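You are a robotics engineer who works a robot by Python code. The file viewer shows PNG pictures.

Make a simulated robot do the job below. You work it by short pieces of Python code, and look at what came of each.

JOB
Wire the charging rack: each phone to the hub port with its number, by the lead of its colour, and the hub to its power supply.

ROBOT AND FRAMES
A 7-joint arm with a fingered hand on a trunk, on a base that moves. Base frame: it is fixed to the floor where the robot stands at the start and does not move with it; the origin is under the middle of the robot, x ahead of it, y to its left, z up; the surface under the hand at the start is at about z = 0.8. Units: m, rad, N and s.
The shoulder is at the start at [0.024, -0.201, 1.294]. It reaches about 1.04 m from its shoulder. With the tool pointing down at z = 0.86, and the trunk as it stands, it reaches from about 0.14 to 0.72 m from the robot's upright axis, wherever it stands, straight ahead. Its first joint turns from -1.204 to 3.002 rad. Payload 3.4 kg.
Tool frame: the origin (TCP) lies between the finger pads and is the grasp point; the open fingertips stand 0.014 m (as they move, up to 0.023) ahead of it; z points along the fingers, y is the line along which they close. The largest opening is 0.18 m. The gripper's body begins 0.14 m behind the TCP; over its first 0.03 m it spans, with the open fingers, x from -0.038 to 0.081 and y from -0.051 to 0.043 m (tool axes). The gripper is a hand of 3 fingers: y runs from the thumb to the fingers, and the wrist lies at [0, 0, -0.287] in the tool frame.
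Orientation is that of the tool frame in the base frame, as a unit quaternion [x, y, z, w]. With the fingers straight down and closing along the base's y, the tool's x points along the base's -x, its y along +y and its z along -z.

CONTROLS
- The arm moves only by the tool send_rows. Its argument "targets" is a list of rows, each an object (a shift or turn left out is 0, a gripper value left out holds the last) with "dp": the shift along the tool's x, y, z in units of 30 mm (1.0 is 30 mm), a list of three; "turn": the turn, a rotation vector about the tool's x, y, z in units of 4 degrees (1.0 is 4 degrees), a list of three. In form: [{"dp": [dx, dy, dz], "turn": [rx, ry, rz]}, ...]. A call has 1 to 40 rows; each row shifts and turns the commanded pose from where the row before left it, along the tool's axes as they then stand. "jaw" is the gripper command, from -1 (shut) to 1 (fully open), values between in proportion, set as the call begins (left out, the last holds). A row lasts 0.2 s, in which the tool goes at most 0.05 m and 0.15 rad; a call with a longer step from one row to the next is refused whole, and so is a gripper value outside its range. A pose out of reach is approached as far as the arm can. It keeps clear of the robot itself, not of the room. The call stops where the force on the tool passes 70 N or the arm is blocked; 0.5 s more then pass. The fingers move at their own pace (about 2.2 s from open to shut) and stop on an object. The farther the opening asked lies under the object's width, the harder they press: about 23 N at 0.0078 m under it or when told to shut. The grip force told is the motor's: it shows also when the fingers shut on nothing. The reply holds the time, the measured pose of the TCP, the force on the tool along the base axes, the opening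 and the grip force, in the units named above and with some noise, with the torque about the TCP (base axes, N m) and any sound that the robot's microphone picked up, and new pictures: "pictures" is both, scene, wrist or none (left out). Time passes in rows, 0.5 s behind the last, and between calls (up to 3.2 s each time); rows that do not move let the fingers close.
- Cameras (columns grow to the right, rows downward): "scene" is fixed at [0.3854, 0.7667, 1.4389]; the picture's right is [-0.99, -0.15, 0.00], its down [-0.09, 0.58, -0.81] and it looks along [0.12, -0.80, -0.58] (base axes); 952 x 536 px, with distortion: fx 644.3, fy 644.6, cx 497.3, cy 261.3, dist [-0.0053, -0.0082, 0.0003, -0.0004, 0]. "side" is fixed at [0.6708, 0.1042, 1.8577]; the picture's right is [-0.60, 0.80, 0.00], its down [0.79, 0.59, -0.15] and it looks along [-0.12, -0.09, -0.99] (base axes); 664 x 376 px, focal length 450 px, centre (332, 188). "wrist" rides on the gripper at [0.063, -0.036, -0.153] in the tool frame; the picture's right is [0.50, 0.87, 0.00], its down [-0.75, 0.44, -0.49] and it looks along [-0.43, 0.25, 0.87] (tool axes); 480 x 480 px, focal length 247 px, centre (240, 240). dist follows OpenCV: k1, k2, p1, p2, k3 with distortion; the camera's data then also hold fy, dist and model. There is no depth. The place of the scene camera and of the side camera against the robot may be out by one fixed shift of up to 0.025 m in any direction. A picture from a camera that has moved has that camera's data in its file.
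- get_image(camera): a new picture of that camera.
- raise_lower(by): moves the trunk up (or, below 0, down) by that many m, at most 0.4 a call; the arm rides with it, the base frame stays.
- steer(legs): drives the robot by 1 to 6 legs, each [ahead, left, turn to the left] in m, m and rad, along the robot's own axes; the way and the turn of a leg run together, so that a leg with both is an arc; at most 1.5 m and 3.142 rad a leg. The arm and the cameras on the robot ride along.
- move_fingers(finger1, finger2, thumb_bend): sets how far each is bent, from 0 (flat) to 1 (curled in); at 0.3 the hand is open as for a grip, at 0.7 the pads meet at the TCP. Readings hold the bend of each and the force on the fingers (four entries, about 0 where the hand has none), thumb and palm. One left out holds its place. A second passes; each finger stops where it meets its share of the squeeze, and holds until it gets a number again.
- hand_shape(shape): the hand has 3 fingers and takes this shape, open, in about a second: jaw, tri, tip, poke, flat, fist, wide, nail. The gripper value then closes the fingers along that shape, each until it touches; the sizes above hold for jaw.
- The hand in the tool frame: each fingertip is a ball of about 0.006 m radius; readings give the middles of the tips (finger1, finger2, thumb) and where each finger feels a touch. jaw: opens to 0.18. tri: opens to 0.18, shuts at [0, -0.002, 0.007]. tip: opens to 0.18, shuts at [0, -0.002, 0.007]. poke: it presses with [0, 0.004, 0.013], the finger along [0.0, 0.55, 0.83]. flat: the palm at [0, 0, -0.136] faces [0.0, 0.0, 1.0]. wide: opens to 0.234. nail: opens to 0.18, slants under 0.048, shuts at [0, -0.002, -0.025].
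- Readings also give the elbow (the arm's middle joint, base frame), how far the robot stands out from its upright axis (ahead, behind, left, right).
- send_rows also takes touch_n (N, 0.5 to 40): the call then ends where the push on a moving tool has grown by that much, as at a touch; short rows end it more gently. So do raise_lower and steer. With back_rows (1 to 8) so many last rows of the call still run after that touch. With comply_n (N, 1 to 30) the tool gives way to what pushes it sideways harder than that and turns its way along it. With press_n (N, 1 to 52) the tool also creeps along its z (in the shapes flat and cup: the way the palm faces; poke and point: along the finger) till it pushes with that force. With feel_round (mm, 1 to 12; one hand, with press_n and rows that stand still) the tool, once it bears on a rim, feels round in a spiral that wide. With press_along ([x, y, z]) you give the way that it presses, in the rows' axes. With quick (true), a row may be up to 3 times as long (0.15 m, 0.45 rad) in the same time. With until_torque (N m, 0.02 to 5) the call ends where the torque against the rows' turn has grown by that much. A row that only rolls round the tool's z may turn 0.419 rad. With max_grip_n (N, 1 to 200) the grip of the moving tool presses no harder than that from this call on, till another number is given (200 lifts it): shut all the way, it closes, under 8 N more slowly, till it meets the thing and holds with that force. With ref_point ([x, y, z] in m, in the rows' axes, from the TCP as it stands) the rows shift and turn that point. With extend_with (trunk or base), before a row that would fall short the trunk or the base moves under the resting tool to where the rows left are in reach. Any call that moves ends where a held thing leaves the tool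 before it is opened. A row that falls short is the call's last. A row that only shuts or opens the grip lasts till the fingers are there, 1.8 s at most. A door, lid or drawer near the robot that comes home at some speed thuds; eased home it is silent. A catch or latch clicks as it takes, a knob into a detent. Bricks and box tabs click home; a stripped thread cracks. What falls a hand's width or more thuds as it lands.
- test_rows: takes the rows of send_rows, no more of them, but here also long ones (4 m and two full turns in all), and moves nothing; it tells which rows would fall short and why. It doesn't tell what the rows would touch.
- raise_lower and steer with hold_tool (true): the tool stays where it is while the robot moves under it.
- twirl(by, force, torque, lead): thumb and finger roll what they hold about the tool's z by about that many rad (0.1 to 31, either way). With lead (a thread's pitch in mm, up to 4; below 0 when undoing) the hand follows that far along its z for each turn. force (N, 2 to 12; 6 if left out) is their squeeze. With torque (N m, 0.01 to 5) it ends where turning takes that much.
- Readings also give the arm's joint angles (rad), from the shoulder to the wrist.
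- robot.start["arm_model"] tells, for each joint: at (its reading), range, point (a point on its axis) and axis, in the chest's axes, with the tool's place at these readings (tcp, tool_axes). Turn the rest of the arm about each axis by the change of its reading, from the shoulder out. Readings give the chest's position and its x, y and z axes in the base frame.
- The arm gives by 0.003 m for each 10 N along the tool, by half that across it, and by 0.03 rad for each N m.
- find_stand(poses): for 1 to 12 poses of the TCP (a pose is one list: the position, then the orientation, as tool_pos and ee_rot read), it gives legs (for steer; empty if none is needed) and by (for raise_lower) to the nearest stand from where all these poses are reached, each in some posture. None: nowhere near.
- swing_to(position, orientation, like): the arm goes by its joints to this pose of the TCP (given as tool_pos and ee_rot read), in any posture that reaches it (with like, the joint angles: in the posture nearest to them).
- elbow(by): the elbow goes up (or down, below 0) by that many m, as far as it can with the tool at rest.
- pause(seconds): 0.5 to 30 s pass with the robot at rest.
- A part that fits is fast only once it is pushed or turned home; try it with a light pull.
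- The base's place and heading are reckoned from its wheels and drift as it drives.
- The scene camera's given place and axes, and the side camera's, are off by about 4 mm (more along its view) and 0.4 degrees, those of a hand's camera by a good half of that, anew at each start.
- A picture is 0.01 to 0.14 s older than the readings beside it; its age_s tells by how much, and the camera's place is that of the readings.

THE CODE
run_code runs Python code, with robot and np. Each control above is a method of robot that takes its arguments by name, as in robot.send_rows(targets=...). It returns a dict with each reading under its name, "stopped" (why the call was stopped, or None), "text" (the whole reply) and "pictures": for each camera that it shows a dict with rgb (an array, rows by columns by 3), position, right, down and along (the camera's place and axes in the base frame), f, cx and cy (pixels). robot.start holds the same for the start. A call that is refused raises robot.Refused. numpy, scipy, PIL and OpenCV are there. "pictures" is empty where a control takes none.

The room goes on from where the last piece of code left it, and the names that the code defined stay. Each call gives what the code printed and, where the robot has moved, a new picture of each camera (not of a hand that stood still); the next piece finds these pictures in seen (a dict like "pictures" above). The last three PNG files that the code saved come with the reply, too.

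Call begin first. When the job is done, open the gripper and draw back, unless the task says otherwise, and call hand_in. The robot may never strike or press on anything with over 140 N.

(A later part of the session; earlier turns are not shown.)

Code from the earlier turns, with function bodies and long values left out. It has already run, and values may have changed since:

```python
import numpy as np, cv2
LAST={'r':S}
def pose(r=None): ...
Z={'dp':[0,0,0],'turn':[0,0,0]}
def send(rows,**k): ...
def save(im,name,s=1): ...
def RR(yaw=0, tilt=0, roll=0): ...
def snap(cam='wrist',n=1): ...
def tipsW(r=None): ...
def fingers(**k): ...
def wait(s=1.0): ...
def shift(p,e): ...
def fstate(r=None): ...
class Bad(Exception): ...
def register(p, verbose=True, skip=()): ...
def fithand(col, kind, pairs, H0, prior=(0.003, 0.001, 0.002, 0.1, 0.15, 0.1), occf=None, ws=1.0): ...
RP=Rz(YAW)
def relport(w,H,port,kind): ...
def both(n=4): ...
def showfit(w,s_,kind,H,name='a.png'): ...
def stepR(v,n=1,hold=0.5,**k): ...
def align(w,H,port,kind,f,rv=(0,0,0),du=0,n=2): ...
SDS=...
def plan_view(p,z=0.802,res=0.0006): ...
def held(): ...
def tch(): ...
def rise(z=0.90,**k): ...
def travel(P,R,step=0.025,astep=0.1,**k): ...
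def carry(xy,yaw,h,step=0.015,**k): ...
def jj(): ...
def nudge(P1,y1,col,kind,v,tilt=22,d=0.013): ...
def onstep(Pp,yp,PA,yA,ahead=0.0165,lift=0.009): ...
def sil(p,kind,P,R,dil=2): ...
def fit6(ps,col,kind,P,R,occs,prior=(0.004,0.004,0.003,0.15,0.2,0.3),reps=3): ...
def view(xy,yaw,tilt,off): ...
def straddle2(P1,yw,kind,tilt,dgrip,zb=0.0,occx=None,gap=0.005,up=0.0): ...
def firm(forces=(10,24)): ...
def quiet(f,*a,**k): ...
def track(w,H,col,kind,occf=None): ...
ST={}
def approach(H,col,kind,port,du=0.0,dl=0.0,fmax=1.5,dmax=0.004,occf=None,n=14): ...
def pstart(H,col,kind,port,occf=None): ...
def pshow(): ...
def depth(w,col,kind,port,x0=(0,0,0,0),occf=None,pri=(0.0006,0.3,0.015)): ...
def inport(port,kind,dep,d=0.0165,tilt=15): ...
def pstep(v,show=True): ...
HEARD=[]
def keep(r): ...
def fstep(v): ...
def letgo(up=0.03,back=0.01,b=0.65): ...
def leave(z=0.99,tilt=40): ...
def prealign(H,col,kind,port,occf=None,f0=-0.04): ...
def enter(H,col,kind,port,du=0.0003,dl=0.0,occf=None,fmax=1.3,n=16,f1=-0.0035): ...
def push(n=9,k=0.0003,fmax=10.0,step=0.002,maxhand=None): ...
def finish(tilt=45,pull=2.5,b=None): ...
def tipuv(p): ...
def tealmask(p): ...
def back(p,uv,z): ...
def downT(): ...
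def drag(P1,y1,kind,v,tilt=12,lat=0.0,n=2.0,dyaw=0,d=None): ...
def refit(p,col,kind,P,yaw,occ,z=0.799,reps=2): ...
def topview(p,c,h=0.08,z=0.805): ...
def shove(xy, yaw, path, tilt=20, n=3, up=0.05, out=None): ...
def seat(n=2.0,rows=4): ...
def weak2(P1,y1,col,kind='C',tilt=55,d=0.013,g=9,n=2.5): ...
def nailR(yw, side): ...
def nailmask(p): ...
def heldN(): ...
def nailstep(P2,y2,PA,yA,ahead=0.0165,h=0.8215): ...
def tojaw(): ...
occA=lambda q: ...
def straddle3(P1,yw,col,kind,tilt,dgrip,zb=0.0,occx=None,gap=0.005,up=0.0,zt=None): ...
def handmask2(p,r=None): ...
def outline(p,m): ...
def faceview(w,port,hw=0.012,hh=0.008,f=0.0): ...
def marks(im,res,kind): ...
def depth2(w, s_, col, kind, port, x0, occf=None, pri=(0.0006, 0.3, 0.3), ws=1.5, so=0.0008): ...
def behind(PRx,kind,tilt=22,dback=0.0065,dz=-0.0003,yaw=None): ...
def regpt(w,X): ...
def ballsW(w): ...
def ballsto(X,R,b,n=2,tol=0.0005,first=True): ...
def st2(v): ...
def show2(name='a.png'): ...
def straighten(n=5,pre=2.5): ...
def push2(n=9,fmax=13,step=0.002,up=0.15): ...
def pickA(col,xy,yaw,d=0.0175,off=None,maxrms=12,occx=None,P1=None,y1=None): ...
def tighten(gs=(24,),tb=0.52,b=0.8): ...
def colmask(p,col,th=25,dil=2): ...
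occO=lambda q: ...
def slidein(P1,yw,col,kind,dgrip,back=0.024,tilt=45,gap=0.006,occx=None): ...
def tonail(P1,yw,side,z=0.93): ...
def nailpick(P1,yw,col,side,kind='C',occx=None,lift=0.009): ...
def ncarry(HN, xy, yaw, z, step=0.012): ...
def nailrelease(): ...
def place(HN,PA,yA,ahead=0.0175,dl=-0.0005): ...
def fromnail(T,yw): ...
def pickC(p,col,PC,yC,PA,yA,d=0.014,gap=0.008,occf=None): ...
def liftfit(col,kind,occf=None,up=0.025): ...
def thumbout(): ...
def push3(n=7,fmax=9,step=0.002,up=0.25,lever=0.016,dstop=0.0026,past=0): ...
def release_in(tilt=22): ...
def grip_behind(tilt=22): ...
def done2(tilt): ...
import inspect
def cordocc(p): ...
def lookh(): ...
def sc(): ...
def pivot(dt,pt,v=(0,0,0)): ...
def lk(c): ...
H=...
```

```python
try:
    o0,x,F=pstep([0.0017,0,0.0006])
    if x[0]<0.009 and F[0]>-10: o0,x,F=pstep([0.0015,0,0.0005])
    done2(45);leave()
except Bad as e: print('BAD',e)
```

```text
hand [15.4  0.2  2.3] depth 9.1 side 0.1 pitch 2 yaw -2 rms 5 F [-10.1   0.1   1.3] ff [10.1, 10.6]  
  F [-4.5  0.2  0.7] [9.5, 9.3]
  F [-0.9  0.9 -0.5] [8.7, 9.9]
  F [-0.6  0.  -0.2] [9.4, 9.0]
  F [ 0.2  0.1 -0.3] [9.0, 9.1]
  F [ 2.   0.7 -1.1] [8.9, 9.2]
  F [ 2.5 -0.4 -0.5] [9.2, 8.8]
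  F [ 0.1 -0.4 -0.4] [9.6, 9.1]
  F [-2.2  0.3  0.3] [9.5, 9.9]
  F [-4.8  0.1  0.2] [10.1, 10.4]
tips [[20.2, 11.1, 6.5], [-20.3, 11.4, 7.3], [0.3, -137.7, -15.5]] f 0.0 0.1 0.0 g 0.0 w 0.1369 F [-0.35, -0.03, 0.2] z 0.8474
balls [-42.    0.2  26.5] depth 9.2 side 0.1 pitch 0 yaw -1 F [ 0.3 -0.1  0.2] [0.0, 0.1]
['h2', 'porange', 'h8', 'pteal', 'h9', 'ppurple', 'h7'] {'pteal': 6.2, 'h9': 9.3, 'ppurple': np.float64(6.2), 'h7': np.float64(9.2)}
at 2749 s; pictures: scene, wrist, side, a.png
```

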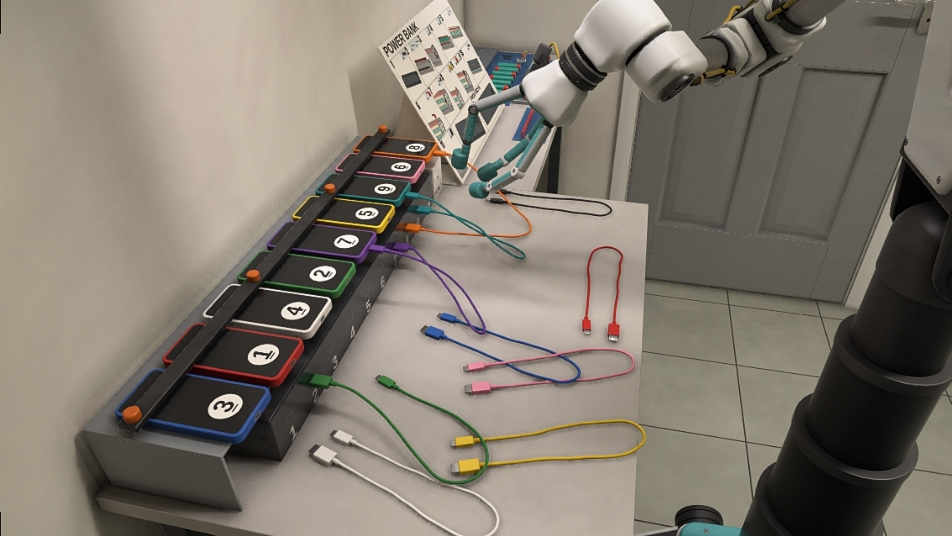

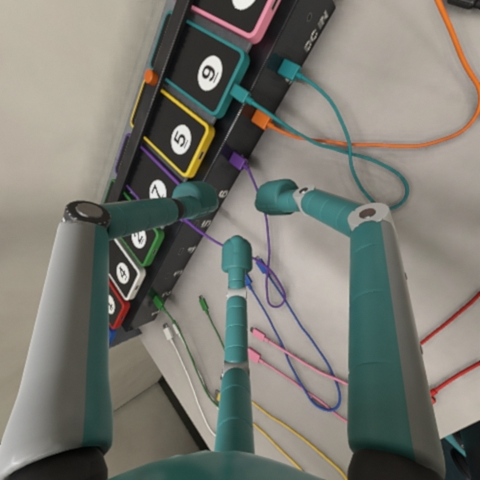

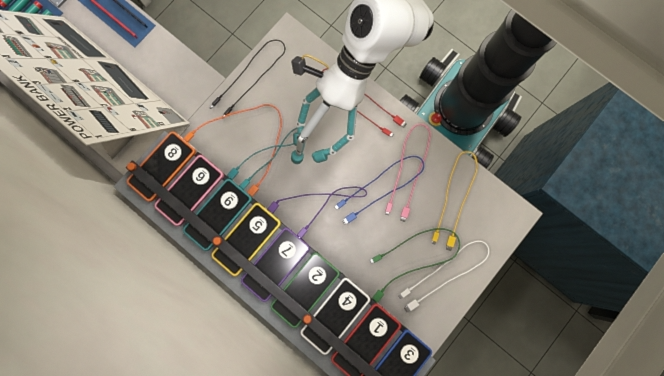

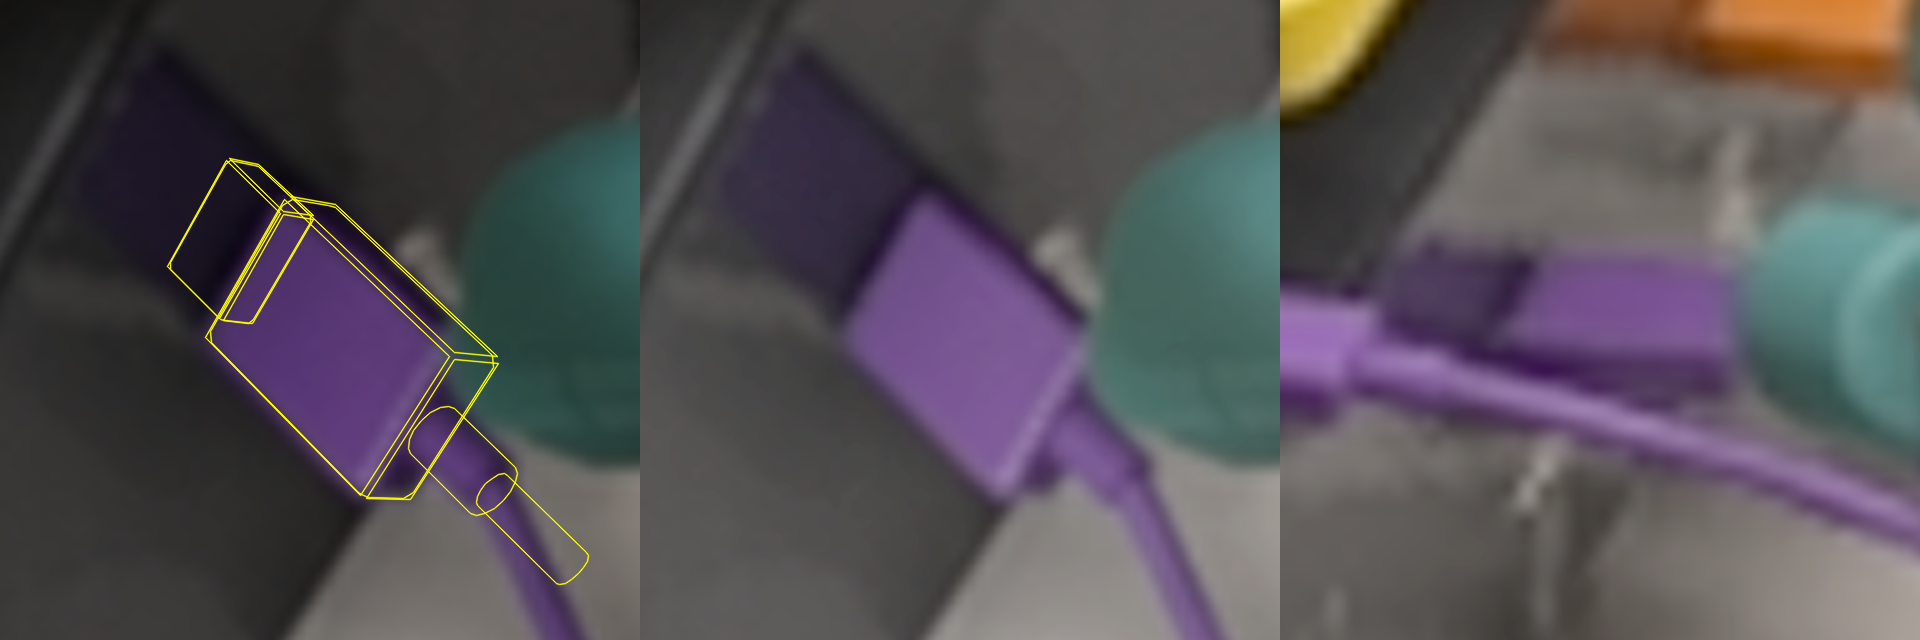

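```python
def overview():
    rise(0.98);travel([0.50,-0.28,1.08],RR(-15,30,-90));wait(0.6);save(plan_view(shift(snap('side',6),SDS)),'plan.png')
overview();jj()
```

```text
q [0.04, 1.84, -0.46, 2.42, 0.84, -0.92, -1.73] elbow [0.07, -0.42, 1.47]
at 2753 s; pictures: scene, wrist, side, plan.png
```

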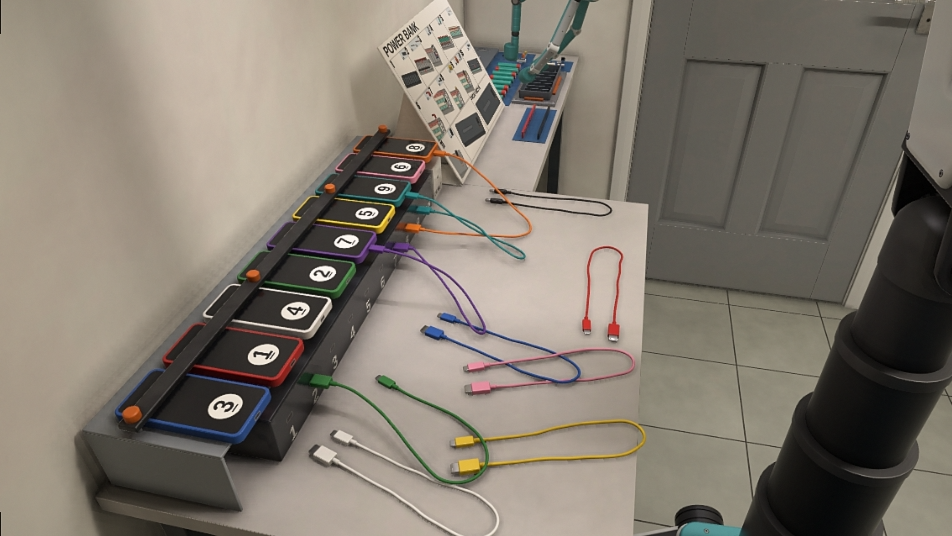

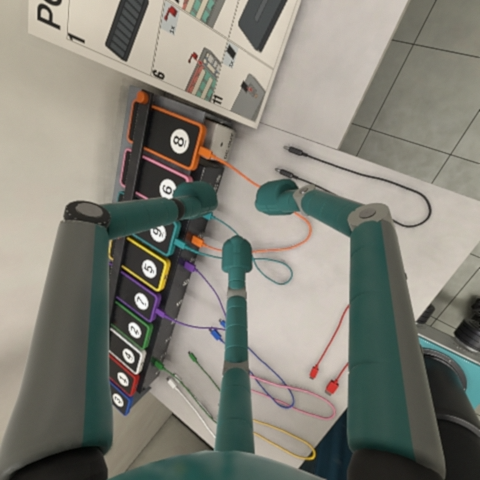

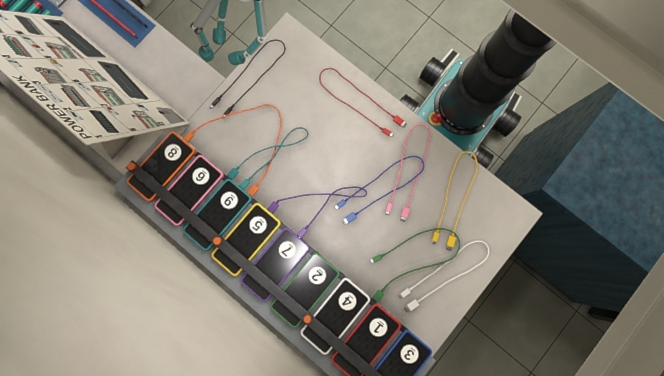

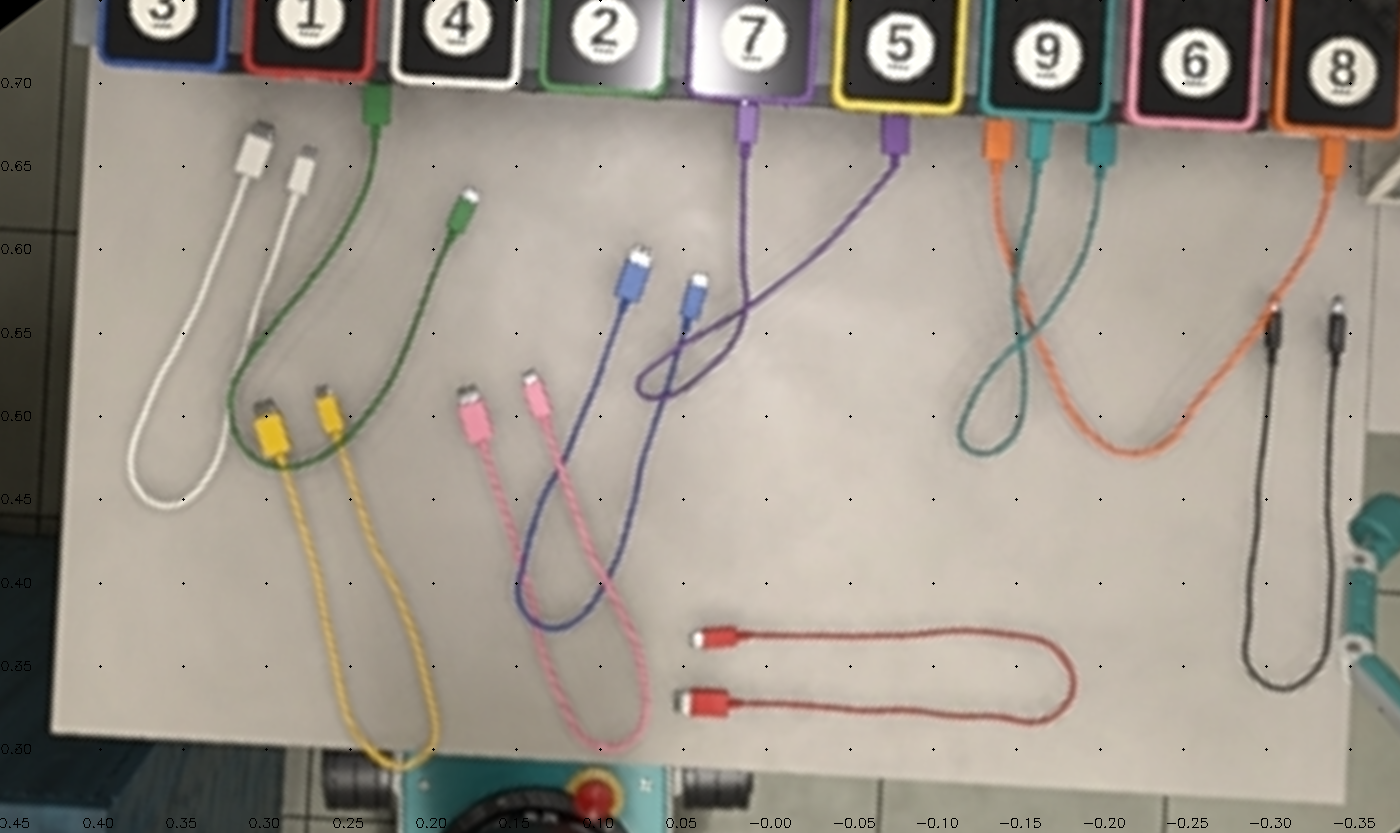

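```python
try:
    travel([0.46,0.10,0.98],RR(10,45,-90));jj()
    PA,yA=pickA('pink',(0.498,0.175),16)
    H=liftfit('pink','A',None)
    carry((0.47,0.225),16,0.06)
except Bad as e: print('BAD',e)
def sc2(): return np.ascontiguousarray(snap('scene',2)['rgb'][250:520,330:690].repeat(2,0).repeat(2,1))
save(sc2(),'b.png')
```

```text
BAD would fall short: row 8, 9, 10, 11, 12, 13, 16 (row 8: joint 2, 4 at its end (1 is at the shoulder); short by 0.012 m and 0.017 rad; another posture of the arm reaches the last pose; with extend_with the robot looks for a place from which the rows are in reach)
at 2753 s; pictures: scene, wrist, side, b.png
```

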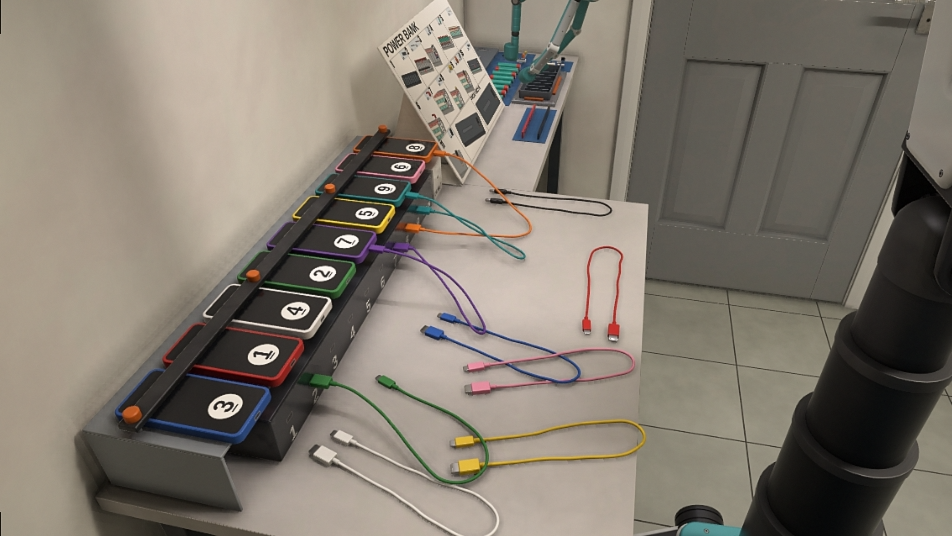

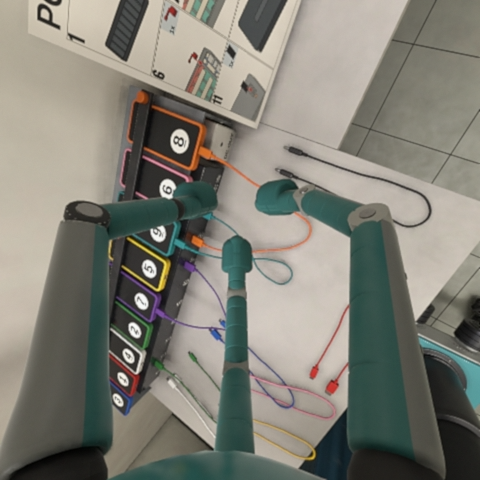

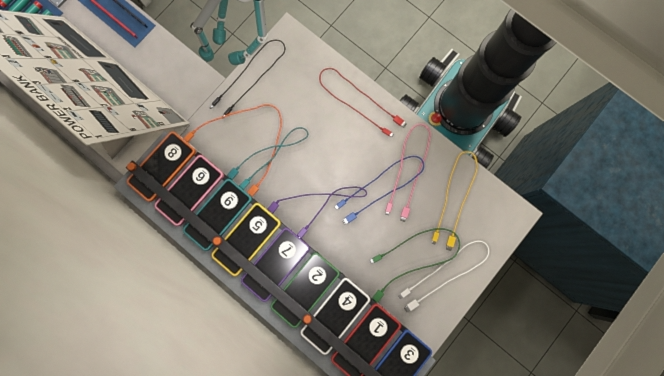

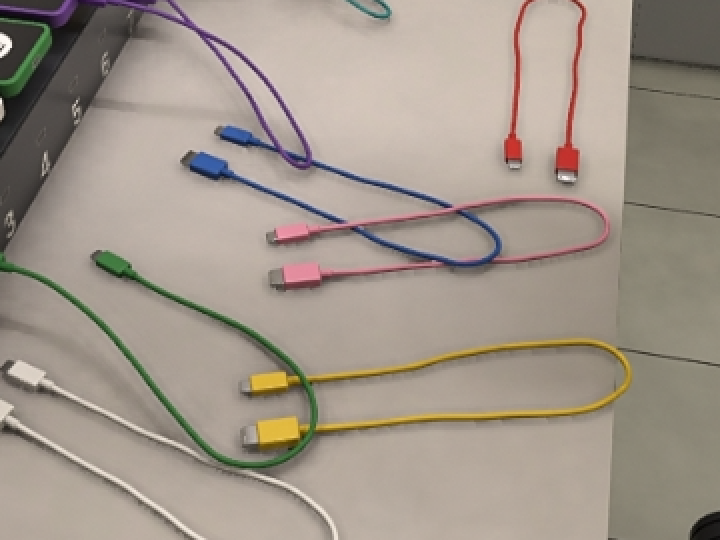

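```python
def unpark(): travel([0.56,-0.05,0.99],RR(-5,35,-90));jj()
try:
    unpark();travel([0.50,0.17,0.93],RR(10,45,-90));jj()
    PA,yA=pickA('pink',(0.498,0.175),16)
    H=liftfit('pink','A',None)
    carry((0.48,0.225),16,0.06);jj()
except Bad as e: print('BAD',e)
save(sc2(),'b.png')
```

```text
q [0.39, 0.79, -0.85, 2.31, 0.27, -1.59, -2.02] elbow [0.18, -0.3, 1.12]
q [0.33, 0.45, -1.27, 2.16, -0.27, -1.49, -1.99] elbow [0.17, -0.18, 1.04]
located pink A [0.5082 0.1766 0.8025] 16.5 rms 2.9 hidden corners 0
refit pink A [0.5089 0.1786] 17.2 rms 6.3
recheck [2.2 2.  0. ] 0.7
down True [0.8064 0.807  0.8253]
seat F [-0.8 -0.4  1.9] tip z [0.8088 0.809 ] [1.0, 1.4]
tips [[11.7, 4.4, 6.2], [-13.5, 6.7, 5.8], [-0.3, -44.8, 7.2]] f 3.1 3.1 0.0 g 2.8 w 0.0364 F [0.09, 0.02, -0.13] z 0.8176
   touch [[8.1, 5.0, 6.7], [-7.9, 4.9, 5.8]] below centre [ 0.8 -1.3] tip z [0.8101 0.8088]
tips [[11.7, 0.6, 4.6], [-12.0, 1.9, 5.1], [-0.2, -51.2, 7.1]] f 8.6 8.5 0.0 g 9.1 w 0.0392 F [-0.17, 0.31, 0.24] z 0.8176
   touch [[8.1, 0.8, 5.3], [-7.9, 1.6, 5.1]] below centre [ 0.7 -0.2] tip z [0.8139 0.8126]
no rack features
in hand: d(f,l,u) mm [ 2.1 -0.   0.3] roll,pitch,yaw [-4.1 -4.3  1. ] +- [0.19 0.2  0.26] [2.1 0.8 0.6] rms 7.4
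at [0.48  0.225] 16 0.06 F [0.1, -0.1, -0.7] ff [8.8, 8.7]
q [0.3, 0.4, -1.37, 2.0, -0.35, -1.33, -1.96] elbow [0.16, -0.17, 1.03]
at 2783 s; pictures: scene, wrist, side, loc.png, a.png, b.png
```

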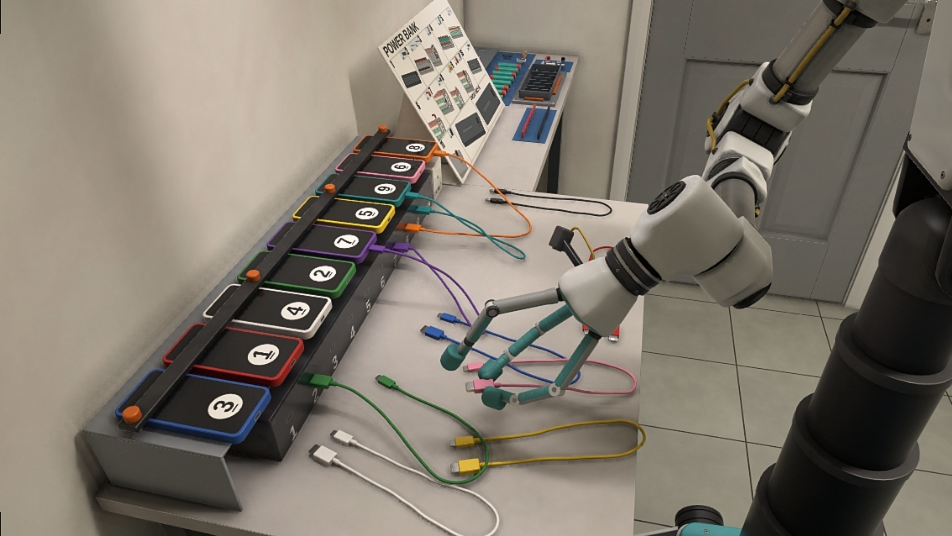

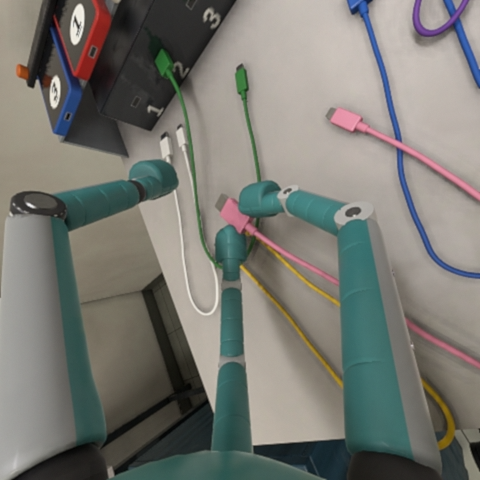

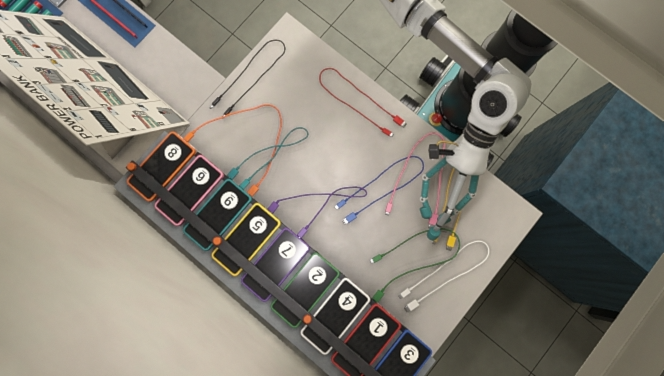

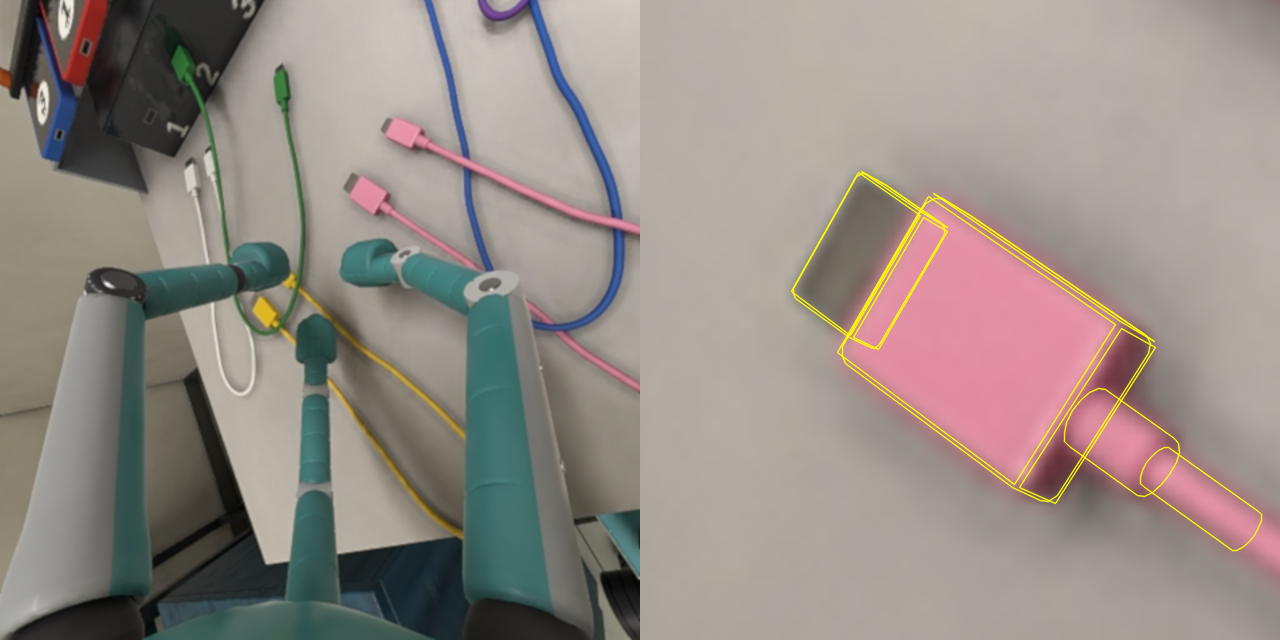

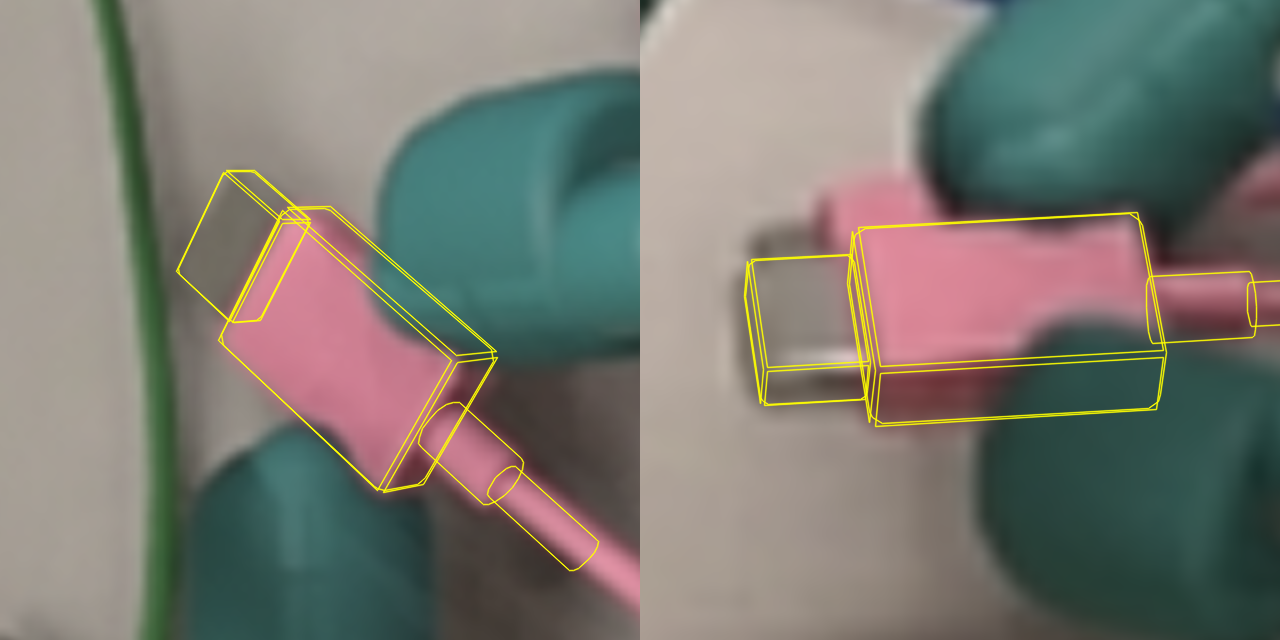

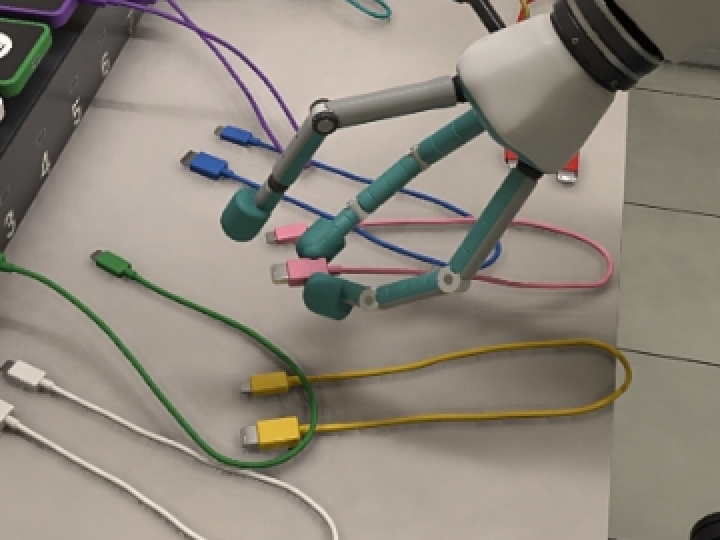

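```python
ims=[]
try:
    carry((0.50,0.12),8,0.10);carry((0.53,0.0),0,0.10);ims.append(sc2())
    carry((0.565,-0.04),-3,0.055);thumbout();jj();ims.append(sc2())
except Bad as e: print('BAD',e)
save(np.hstack(ims),'b.png')
```

```text
at [0.5  0.12] 8 0.1 F [0.0, -0.3, 0.2] ff [8.6, 8.7]
at [0.53 0.  ] 0 0.1 F [-0.9, -0.5, -1.5] ff [8.6, 8.7]
at [ 0.565 -0.04 ] -3 0.055 F [-0.9, 0.2, -0.4] ff [8.6, 8.7]
q [0.24, 0.81, -1.07, 2.05, -0.2, -1.16, -1.8] elbow [0.13, -0.31, 1.1]
at 2792 s; pictures: scene, wrist, side, b.png
```

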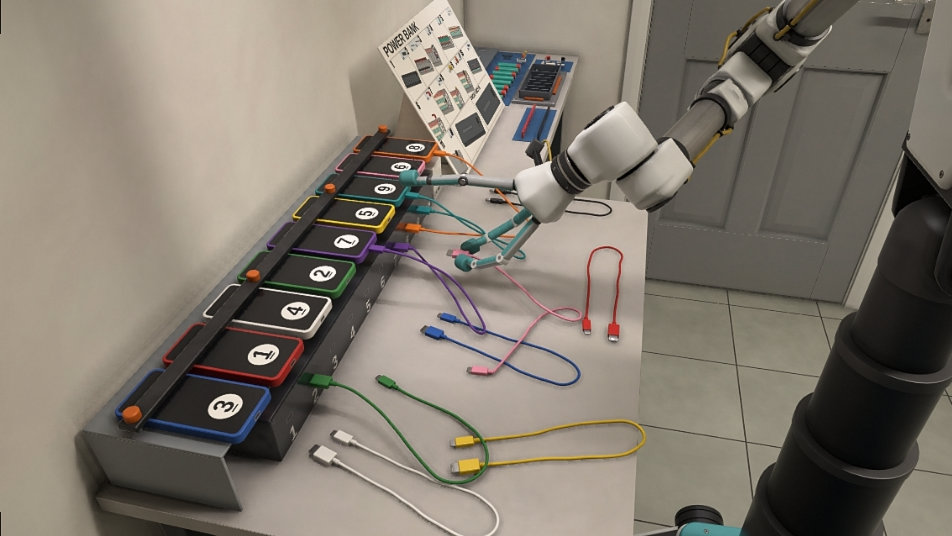

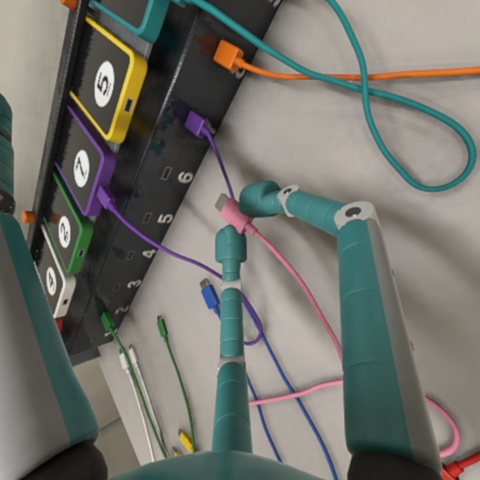

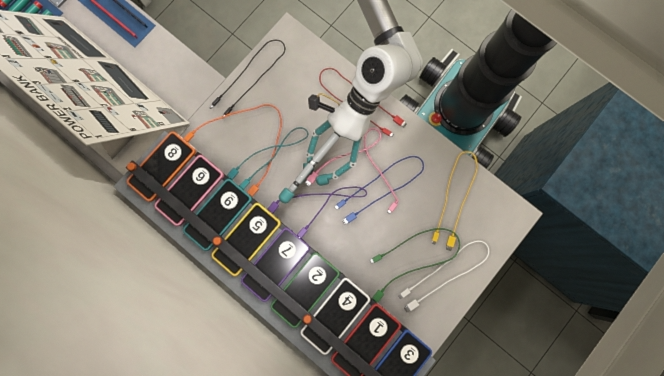

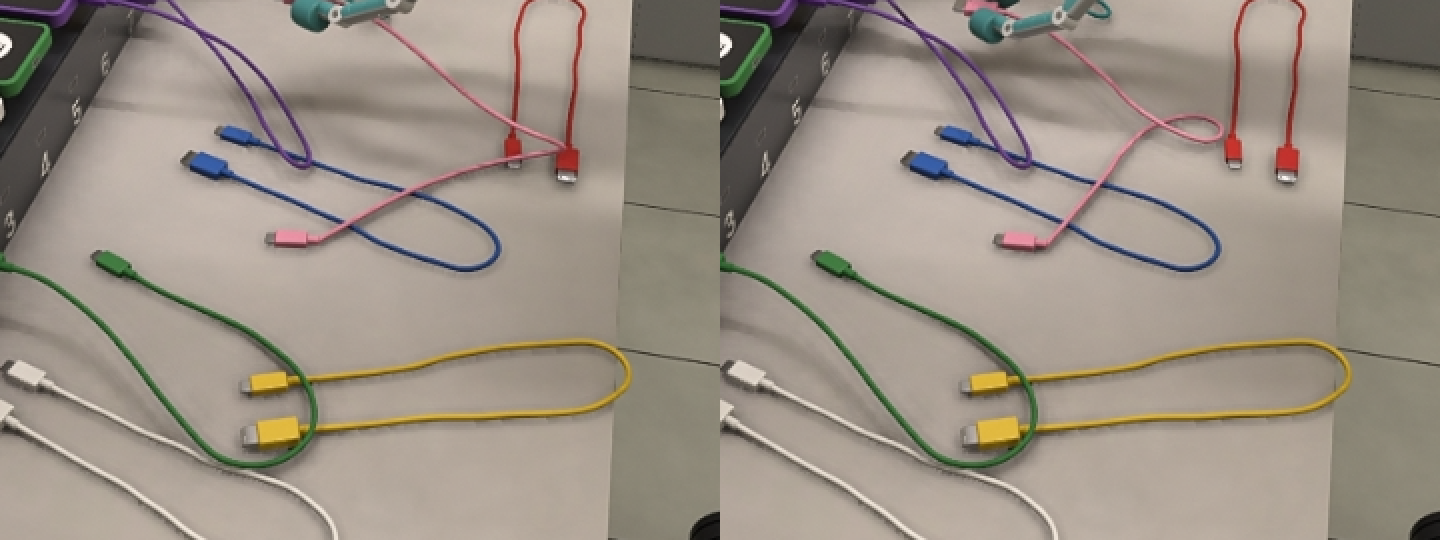

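```python
try:
    carry((0.605,-0.04),-3,0.043,step=0.008)
    H,w=prealign(H,'pink','A','h6')
except Bad as e: print('BAD',e)
```

```text
at [ 0.605 -0.04 ] -3 0.043 F [-0.3, -0.2, -0.8] ff [8.6, 8.7]
q [0.38, 0.68, -1.07, 1.87, -0.01, -1.13, -1.85] elbow [0.18, -0.27, 1.09]
reg ['h4', 'h5', 'h6', 'pgreen', 'Lpurple', 'pyellow', 'Lyellow'] shift mm [0.3 1.1 0.8] res px 0.13
in hand: d(f,l,u) mm [-0.1  0.   0.4] roll,pitch,yaw [-5.6 -3.4 -2. ] +- [0.24 0.22 0.37] [1.6 0.9 0.6] rms 7.6
nose to h6 (f,l,u) mm [-39.57   2.04   3.07] roll,pitch,yaw [-5.9 -3.7 -2.2]
aligned [-12.25  -0.26  -0.32]
reg ['h5', 'h6', 'pgreen', 'Lpurple', 'pyellow', 'Lyellow'] shift mm [-0.7  1.1  1.1] res px 0.13
in hand: d(f,l,u) mm [-0.1  0.1  0.1] roll,pitch,yaw [6.2 0.9 0.9] +- [0.19 0.21 0.29] [1.7 0.9 0.6] rms 6.2
nose to h6 (f,l,u) mm [-12.32  -0.13  -0.34] roll,pitch,yaw [6.2 0.9 0.8]
at 2800 s; pictures: scene, wrist, side, b.png
```

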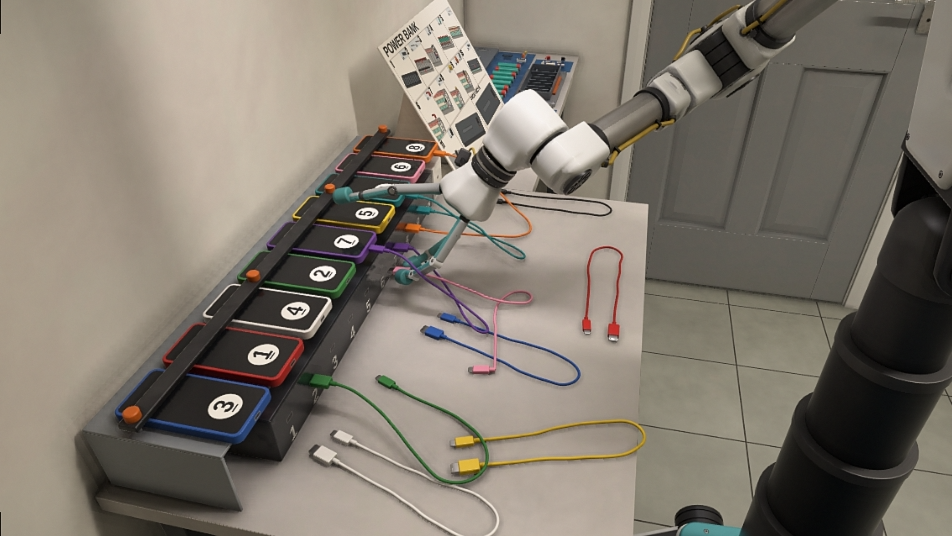

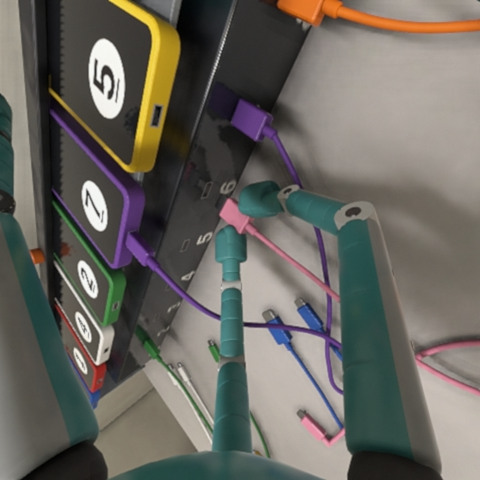

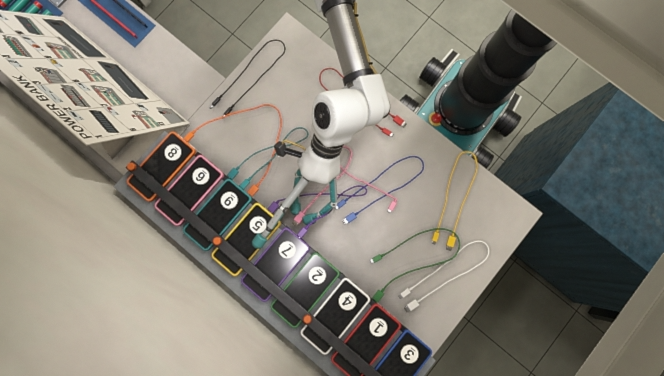

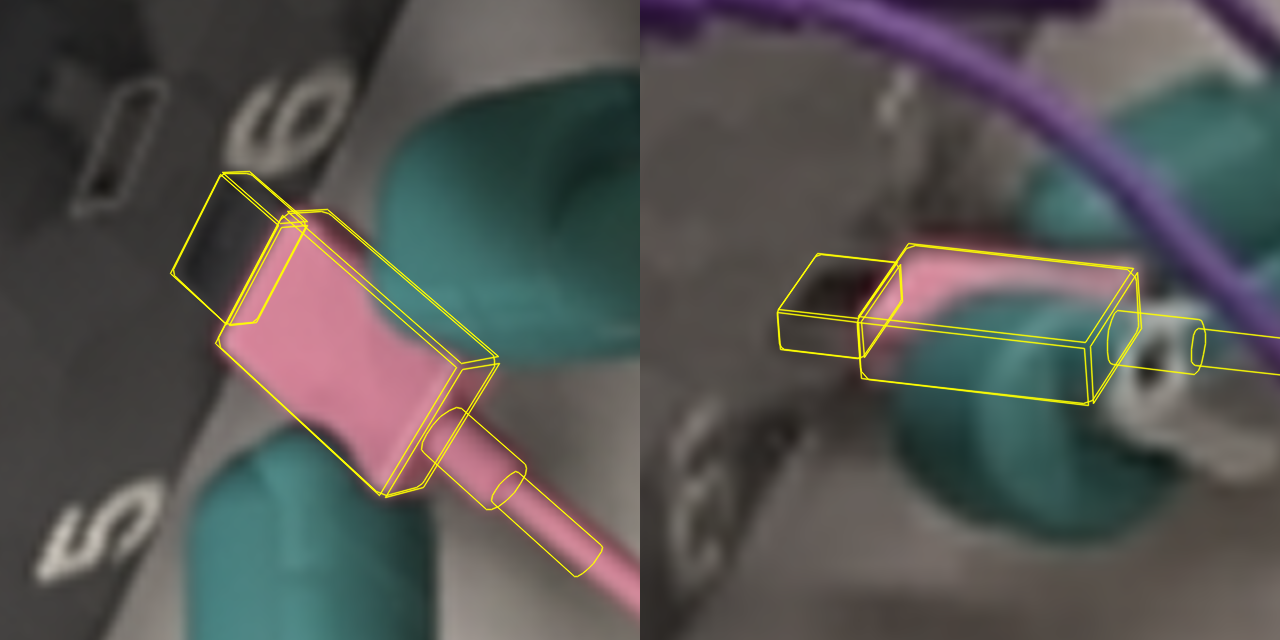

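```python
def firm(g=31):
    send([Z],max_grip_n=g);fingers(finger1=0.8,finger2=0.8);fingers(thumb_bend=0.0);fstate();held()
def homeA():
    o0,x,F=push(n=7,k=0.00025,fmax=12.5,step=0.002,maxhand=0.0165)
    if len(HEARD)==ST['n0'] and x[0]<0.0068: raise Bad('no snap')
    for i in range(4):
        if (x[0]>0.009 and len(HEARD)>ST['n0']) or F[0]<-11.5 or o0[0]>0.018: break
        o0,x,F=pstep([0.0016,0,0.0005])
    save(pshow(),'a.png');print(HEARD[ST['n0']:])
    if len(HEARD)==ST['n0'] or x[0]<0.0086: raise Bad('not home')
try:
    w=align(w,H,'h6','A',-0.008);w,s_=both();H=fithand('pink','A',[(w,s_)],H,prior=(0.002,0.001,0.002,0.04,0.1,0.1));relport(w,H,'h6','A');print(tipsW().round(3))
    o0,x,F=enter(H,'pink','A','h6',du=0)
    o0,x,F=push(n=5,k=0.0003,fmax=5,step=0.0017)
    if x[0]<0.0015: raise Bad('not in')
    firm();homeA()
except Bad as e: print('BAD',e)
```

```text
aligned [-7.32 -0.4  -0.24]
reg ['h4', 'h5', 'pwhite', 'pgreen', 'Lgreen', 'Lpurple', 'pyellow', 'Lyellow'] shift mm [0.5 1.  0.2] res px 0.16
in hand: d(f,l,u) mm [-0.3 -0.2  0.7] roll,pitch,yaw [-2.  -2.9 -1.1] +- [0.15 0.18 0.29] [1.1 0.9 0.6] rms 5.8
nose to h6 (f,l,u) mm [-7.55 -0.66  1.  ] roll,pitch,yaw [-1.9 -3.  -1.3]
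[[ 0.653 -0.024  0.843]
 [ 0.653 -0.     0.843]
 [ 0.748 -0.025  0.945]]
aligned [-3.31  0.09  0.18]
   [-2.5  0.2 -0.2] [-0.4 -0.4  0.1]
   [-1.8  0.4 -0.5] [-0.3 -0.4  0.3]
   [-0.2  0.7 -0.8] [-1.1 -0.7  0.3]
   [ 0.4 -0.4 -0.2] [-1.9 -0.2  0.4]
hand [ 0.4 -0.5 -0.2] depth -1.0 side -0.3 pitch 0 yaw 1 rms 5 F [-2.7  0.3  0.3] ff [8.7, 9.3]  
hand [1.5 0.  1.3] depth -0.5 side -0.2 pitch 2 yaw -1 rms 5 F [-3.9  0.6  0.6] ff [8.9, 9.4]  
hand [ 1.9 -0.4  1.8] depth -0.4 side -0.2 pitch 2 yaw -1 rms 5 F [-3.9  0.5  0.9] ff [8.8, 9.6]  
hand [ 3.1 -0.2  1.3] depth -0.6 side -0.1 pitch 1 yaw -1 rms 5 F [-6.3  0.4  1.3] ff [8.8, 9.8]  
BAD not in
at 2820 s; pictures: scene, wrist, side, a.png
```

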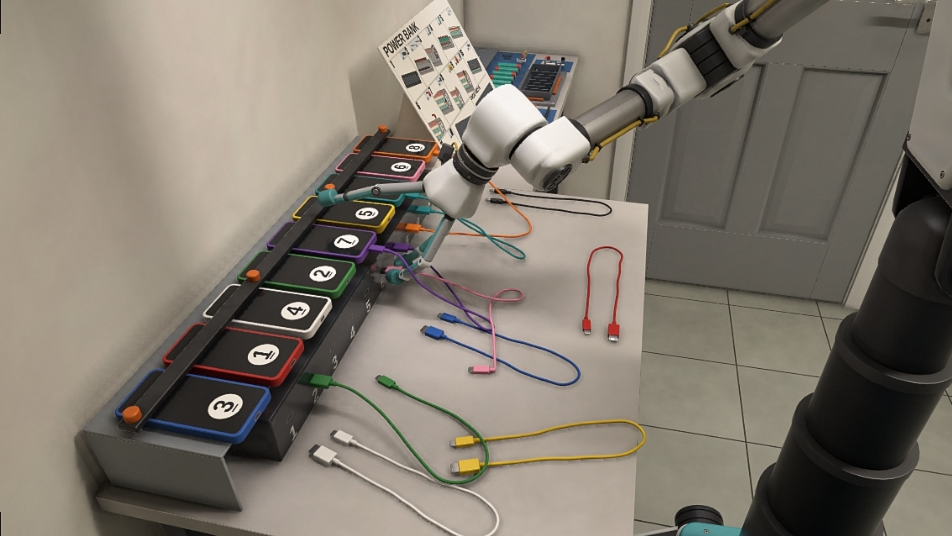

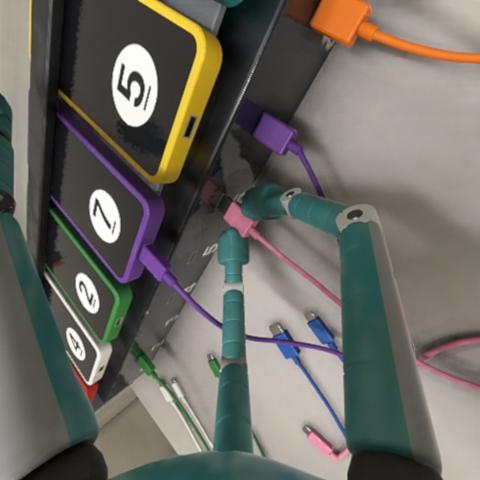

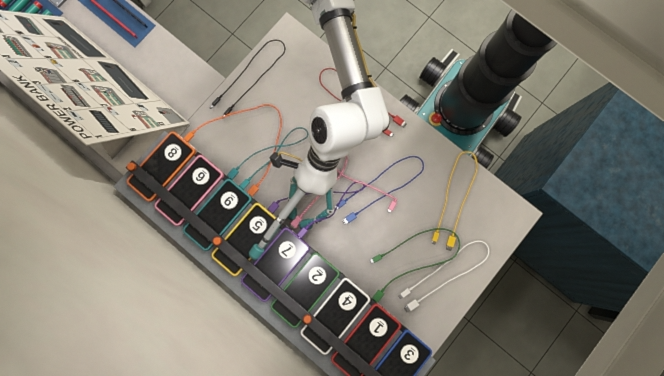

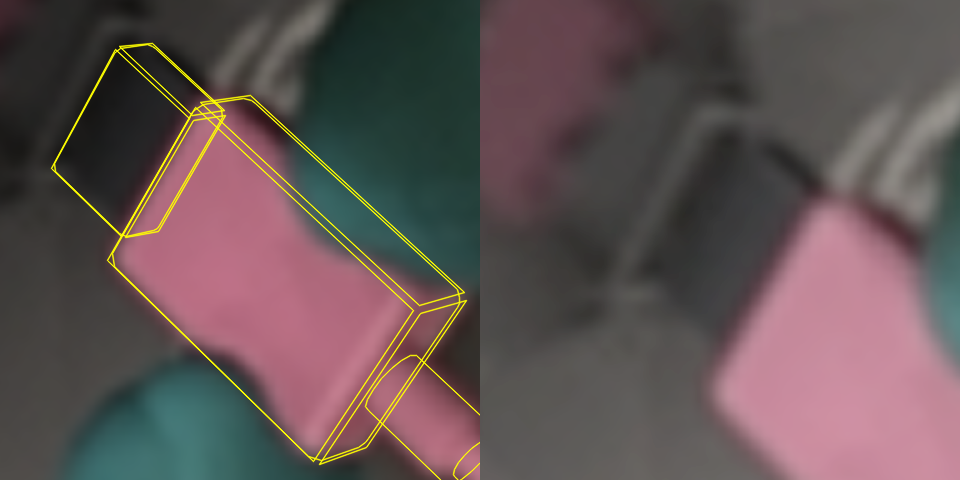

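```python
stepR([-0.004,0,-0.001],n=2);stepR([-0.005,0,0],n=2)
w,s_=both();H=fithand('pink','A',[(w,s_)],H,prior=(0.002,0.001,0.002,0.1,0.1,0.1));relport(w,H,'h6','A');showfit(w,s_,'A',H,'b.png');fstate();tch()
print(np.degrees((RP.inv()*pose()[1]*RR(0,0,-90).inv()).as_euler('ZYX')).round(1))
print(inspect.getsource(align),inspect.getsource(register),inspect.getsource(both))
```

```text
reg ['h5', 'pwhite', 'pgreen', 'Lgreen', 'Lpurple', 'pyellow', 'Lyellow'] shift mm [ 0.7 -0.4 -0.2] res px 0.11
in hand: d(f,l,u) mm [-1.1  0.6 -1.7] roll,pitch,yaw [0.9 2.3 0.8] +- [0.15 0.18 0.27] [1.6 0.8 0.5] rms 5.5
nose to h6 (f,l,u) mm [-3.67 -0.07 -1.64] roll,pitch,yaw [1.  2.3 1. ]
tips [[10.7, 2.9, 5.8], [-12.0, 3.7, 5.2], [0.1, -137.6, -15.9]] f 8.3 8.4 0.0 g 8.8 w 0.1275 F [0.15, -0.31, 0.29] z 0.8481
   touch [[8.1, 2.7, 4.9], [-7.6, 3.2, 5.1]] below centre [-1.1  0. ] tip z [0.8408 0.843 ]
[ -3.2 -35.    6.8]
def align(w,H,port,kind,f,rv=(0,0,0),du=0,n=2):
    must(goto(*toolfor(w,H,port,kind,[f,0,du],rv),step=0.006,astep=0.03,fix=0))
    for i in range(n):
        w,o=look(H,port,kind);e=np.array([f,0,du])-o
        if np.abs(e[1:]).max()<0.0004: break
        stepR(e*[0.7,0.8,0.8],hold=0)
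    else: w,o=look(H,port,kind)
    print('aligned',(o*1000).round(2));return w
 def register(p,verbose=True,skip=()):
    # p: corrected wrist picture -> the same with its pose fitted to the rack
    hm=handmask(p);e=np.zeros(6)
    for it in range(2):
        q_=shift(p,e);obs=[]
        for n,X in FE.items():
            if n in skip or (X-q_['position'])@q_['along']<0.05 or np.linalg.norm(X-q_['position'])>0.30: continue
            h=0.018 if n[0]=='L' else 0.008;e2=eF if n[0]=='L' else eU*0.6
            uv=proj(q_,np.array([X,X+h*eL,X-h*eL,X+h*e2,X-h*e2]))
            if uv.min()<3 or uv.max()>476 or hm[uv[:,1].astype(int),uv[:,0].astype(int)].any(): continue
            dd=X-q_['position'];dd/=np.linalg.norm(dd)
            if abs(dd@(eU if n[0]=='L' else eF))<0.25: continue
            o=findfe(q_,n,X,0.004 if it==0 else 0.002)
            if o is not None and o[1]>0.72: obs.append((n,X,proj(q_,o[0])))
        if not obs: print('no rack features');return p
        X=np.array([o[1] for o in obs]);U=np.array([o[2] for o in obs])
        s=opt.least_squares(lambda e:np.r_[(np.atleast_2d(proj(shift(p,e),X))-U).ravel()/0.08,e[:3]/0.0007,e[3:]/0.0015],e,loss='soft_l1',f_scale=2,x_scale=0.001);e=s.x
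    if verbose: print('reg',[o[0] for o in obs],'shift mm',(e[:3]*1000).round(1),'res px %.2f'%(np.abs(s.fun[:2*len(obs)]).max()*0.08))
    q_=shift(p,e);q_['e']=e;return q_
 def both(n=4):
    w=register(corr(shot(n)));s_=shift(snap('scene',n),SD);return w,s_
at 2825 s; pictures: scene, wrist, side, b.png
```

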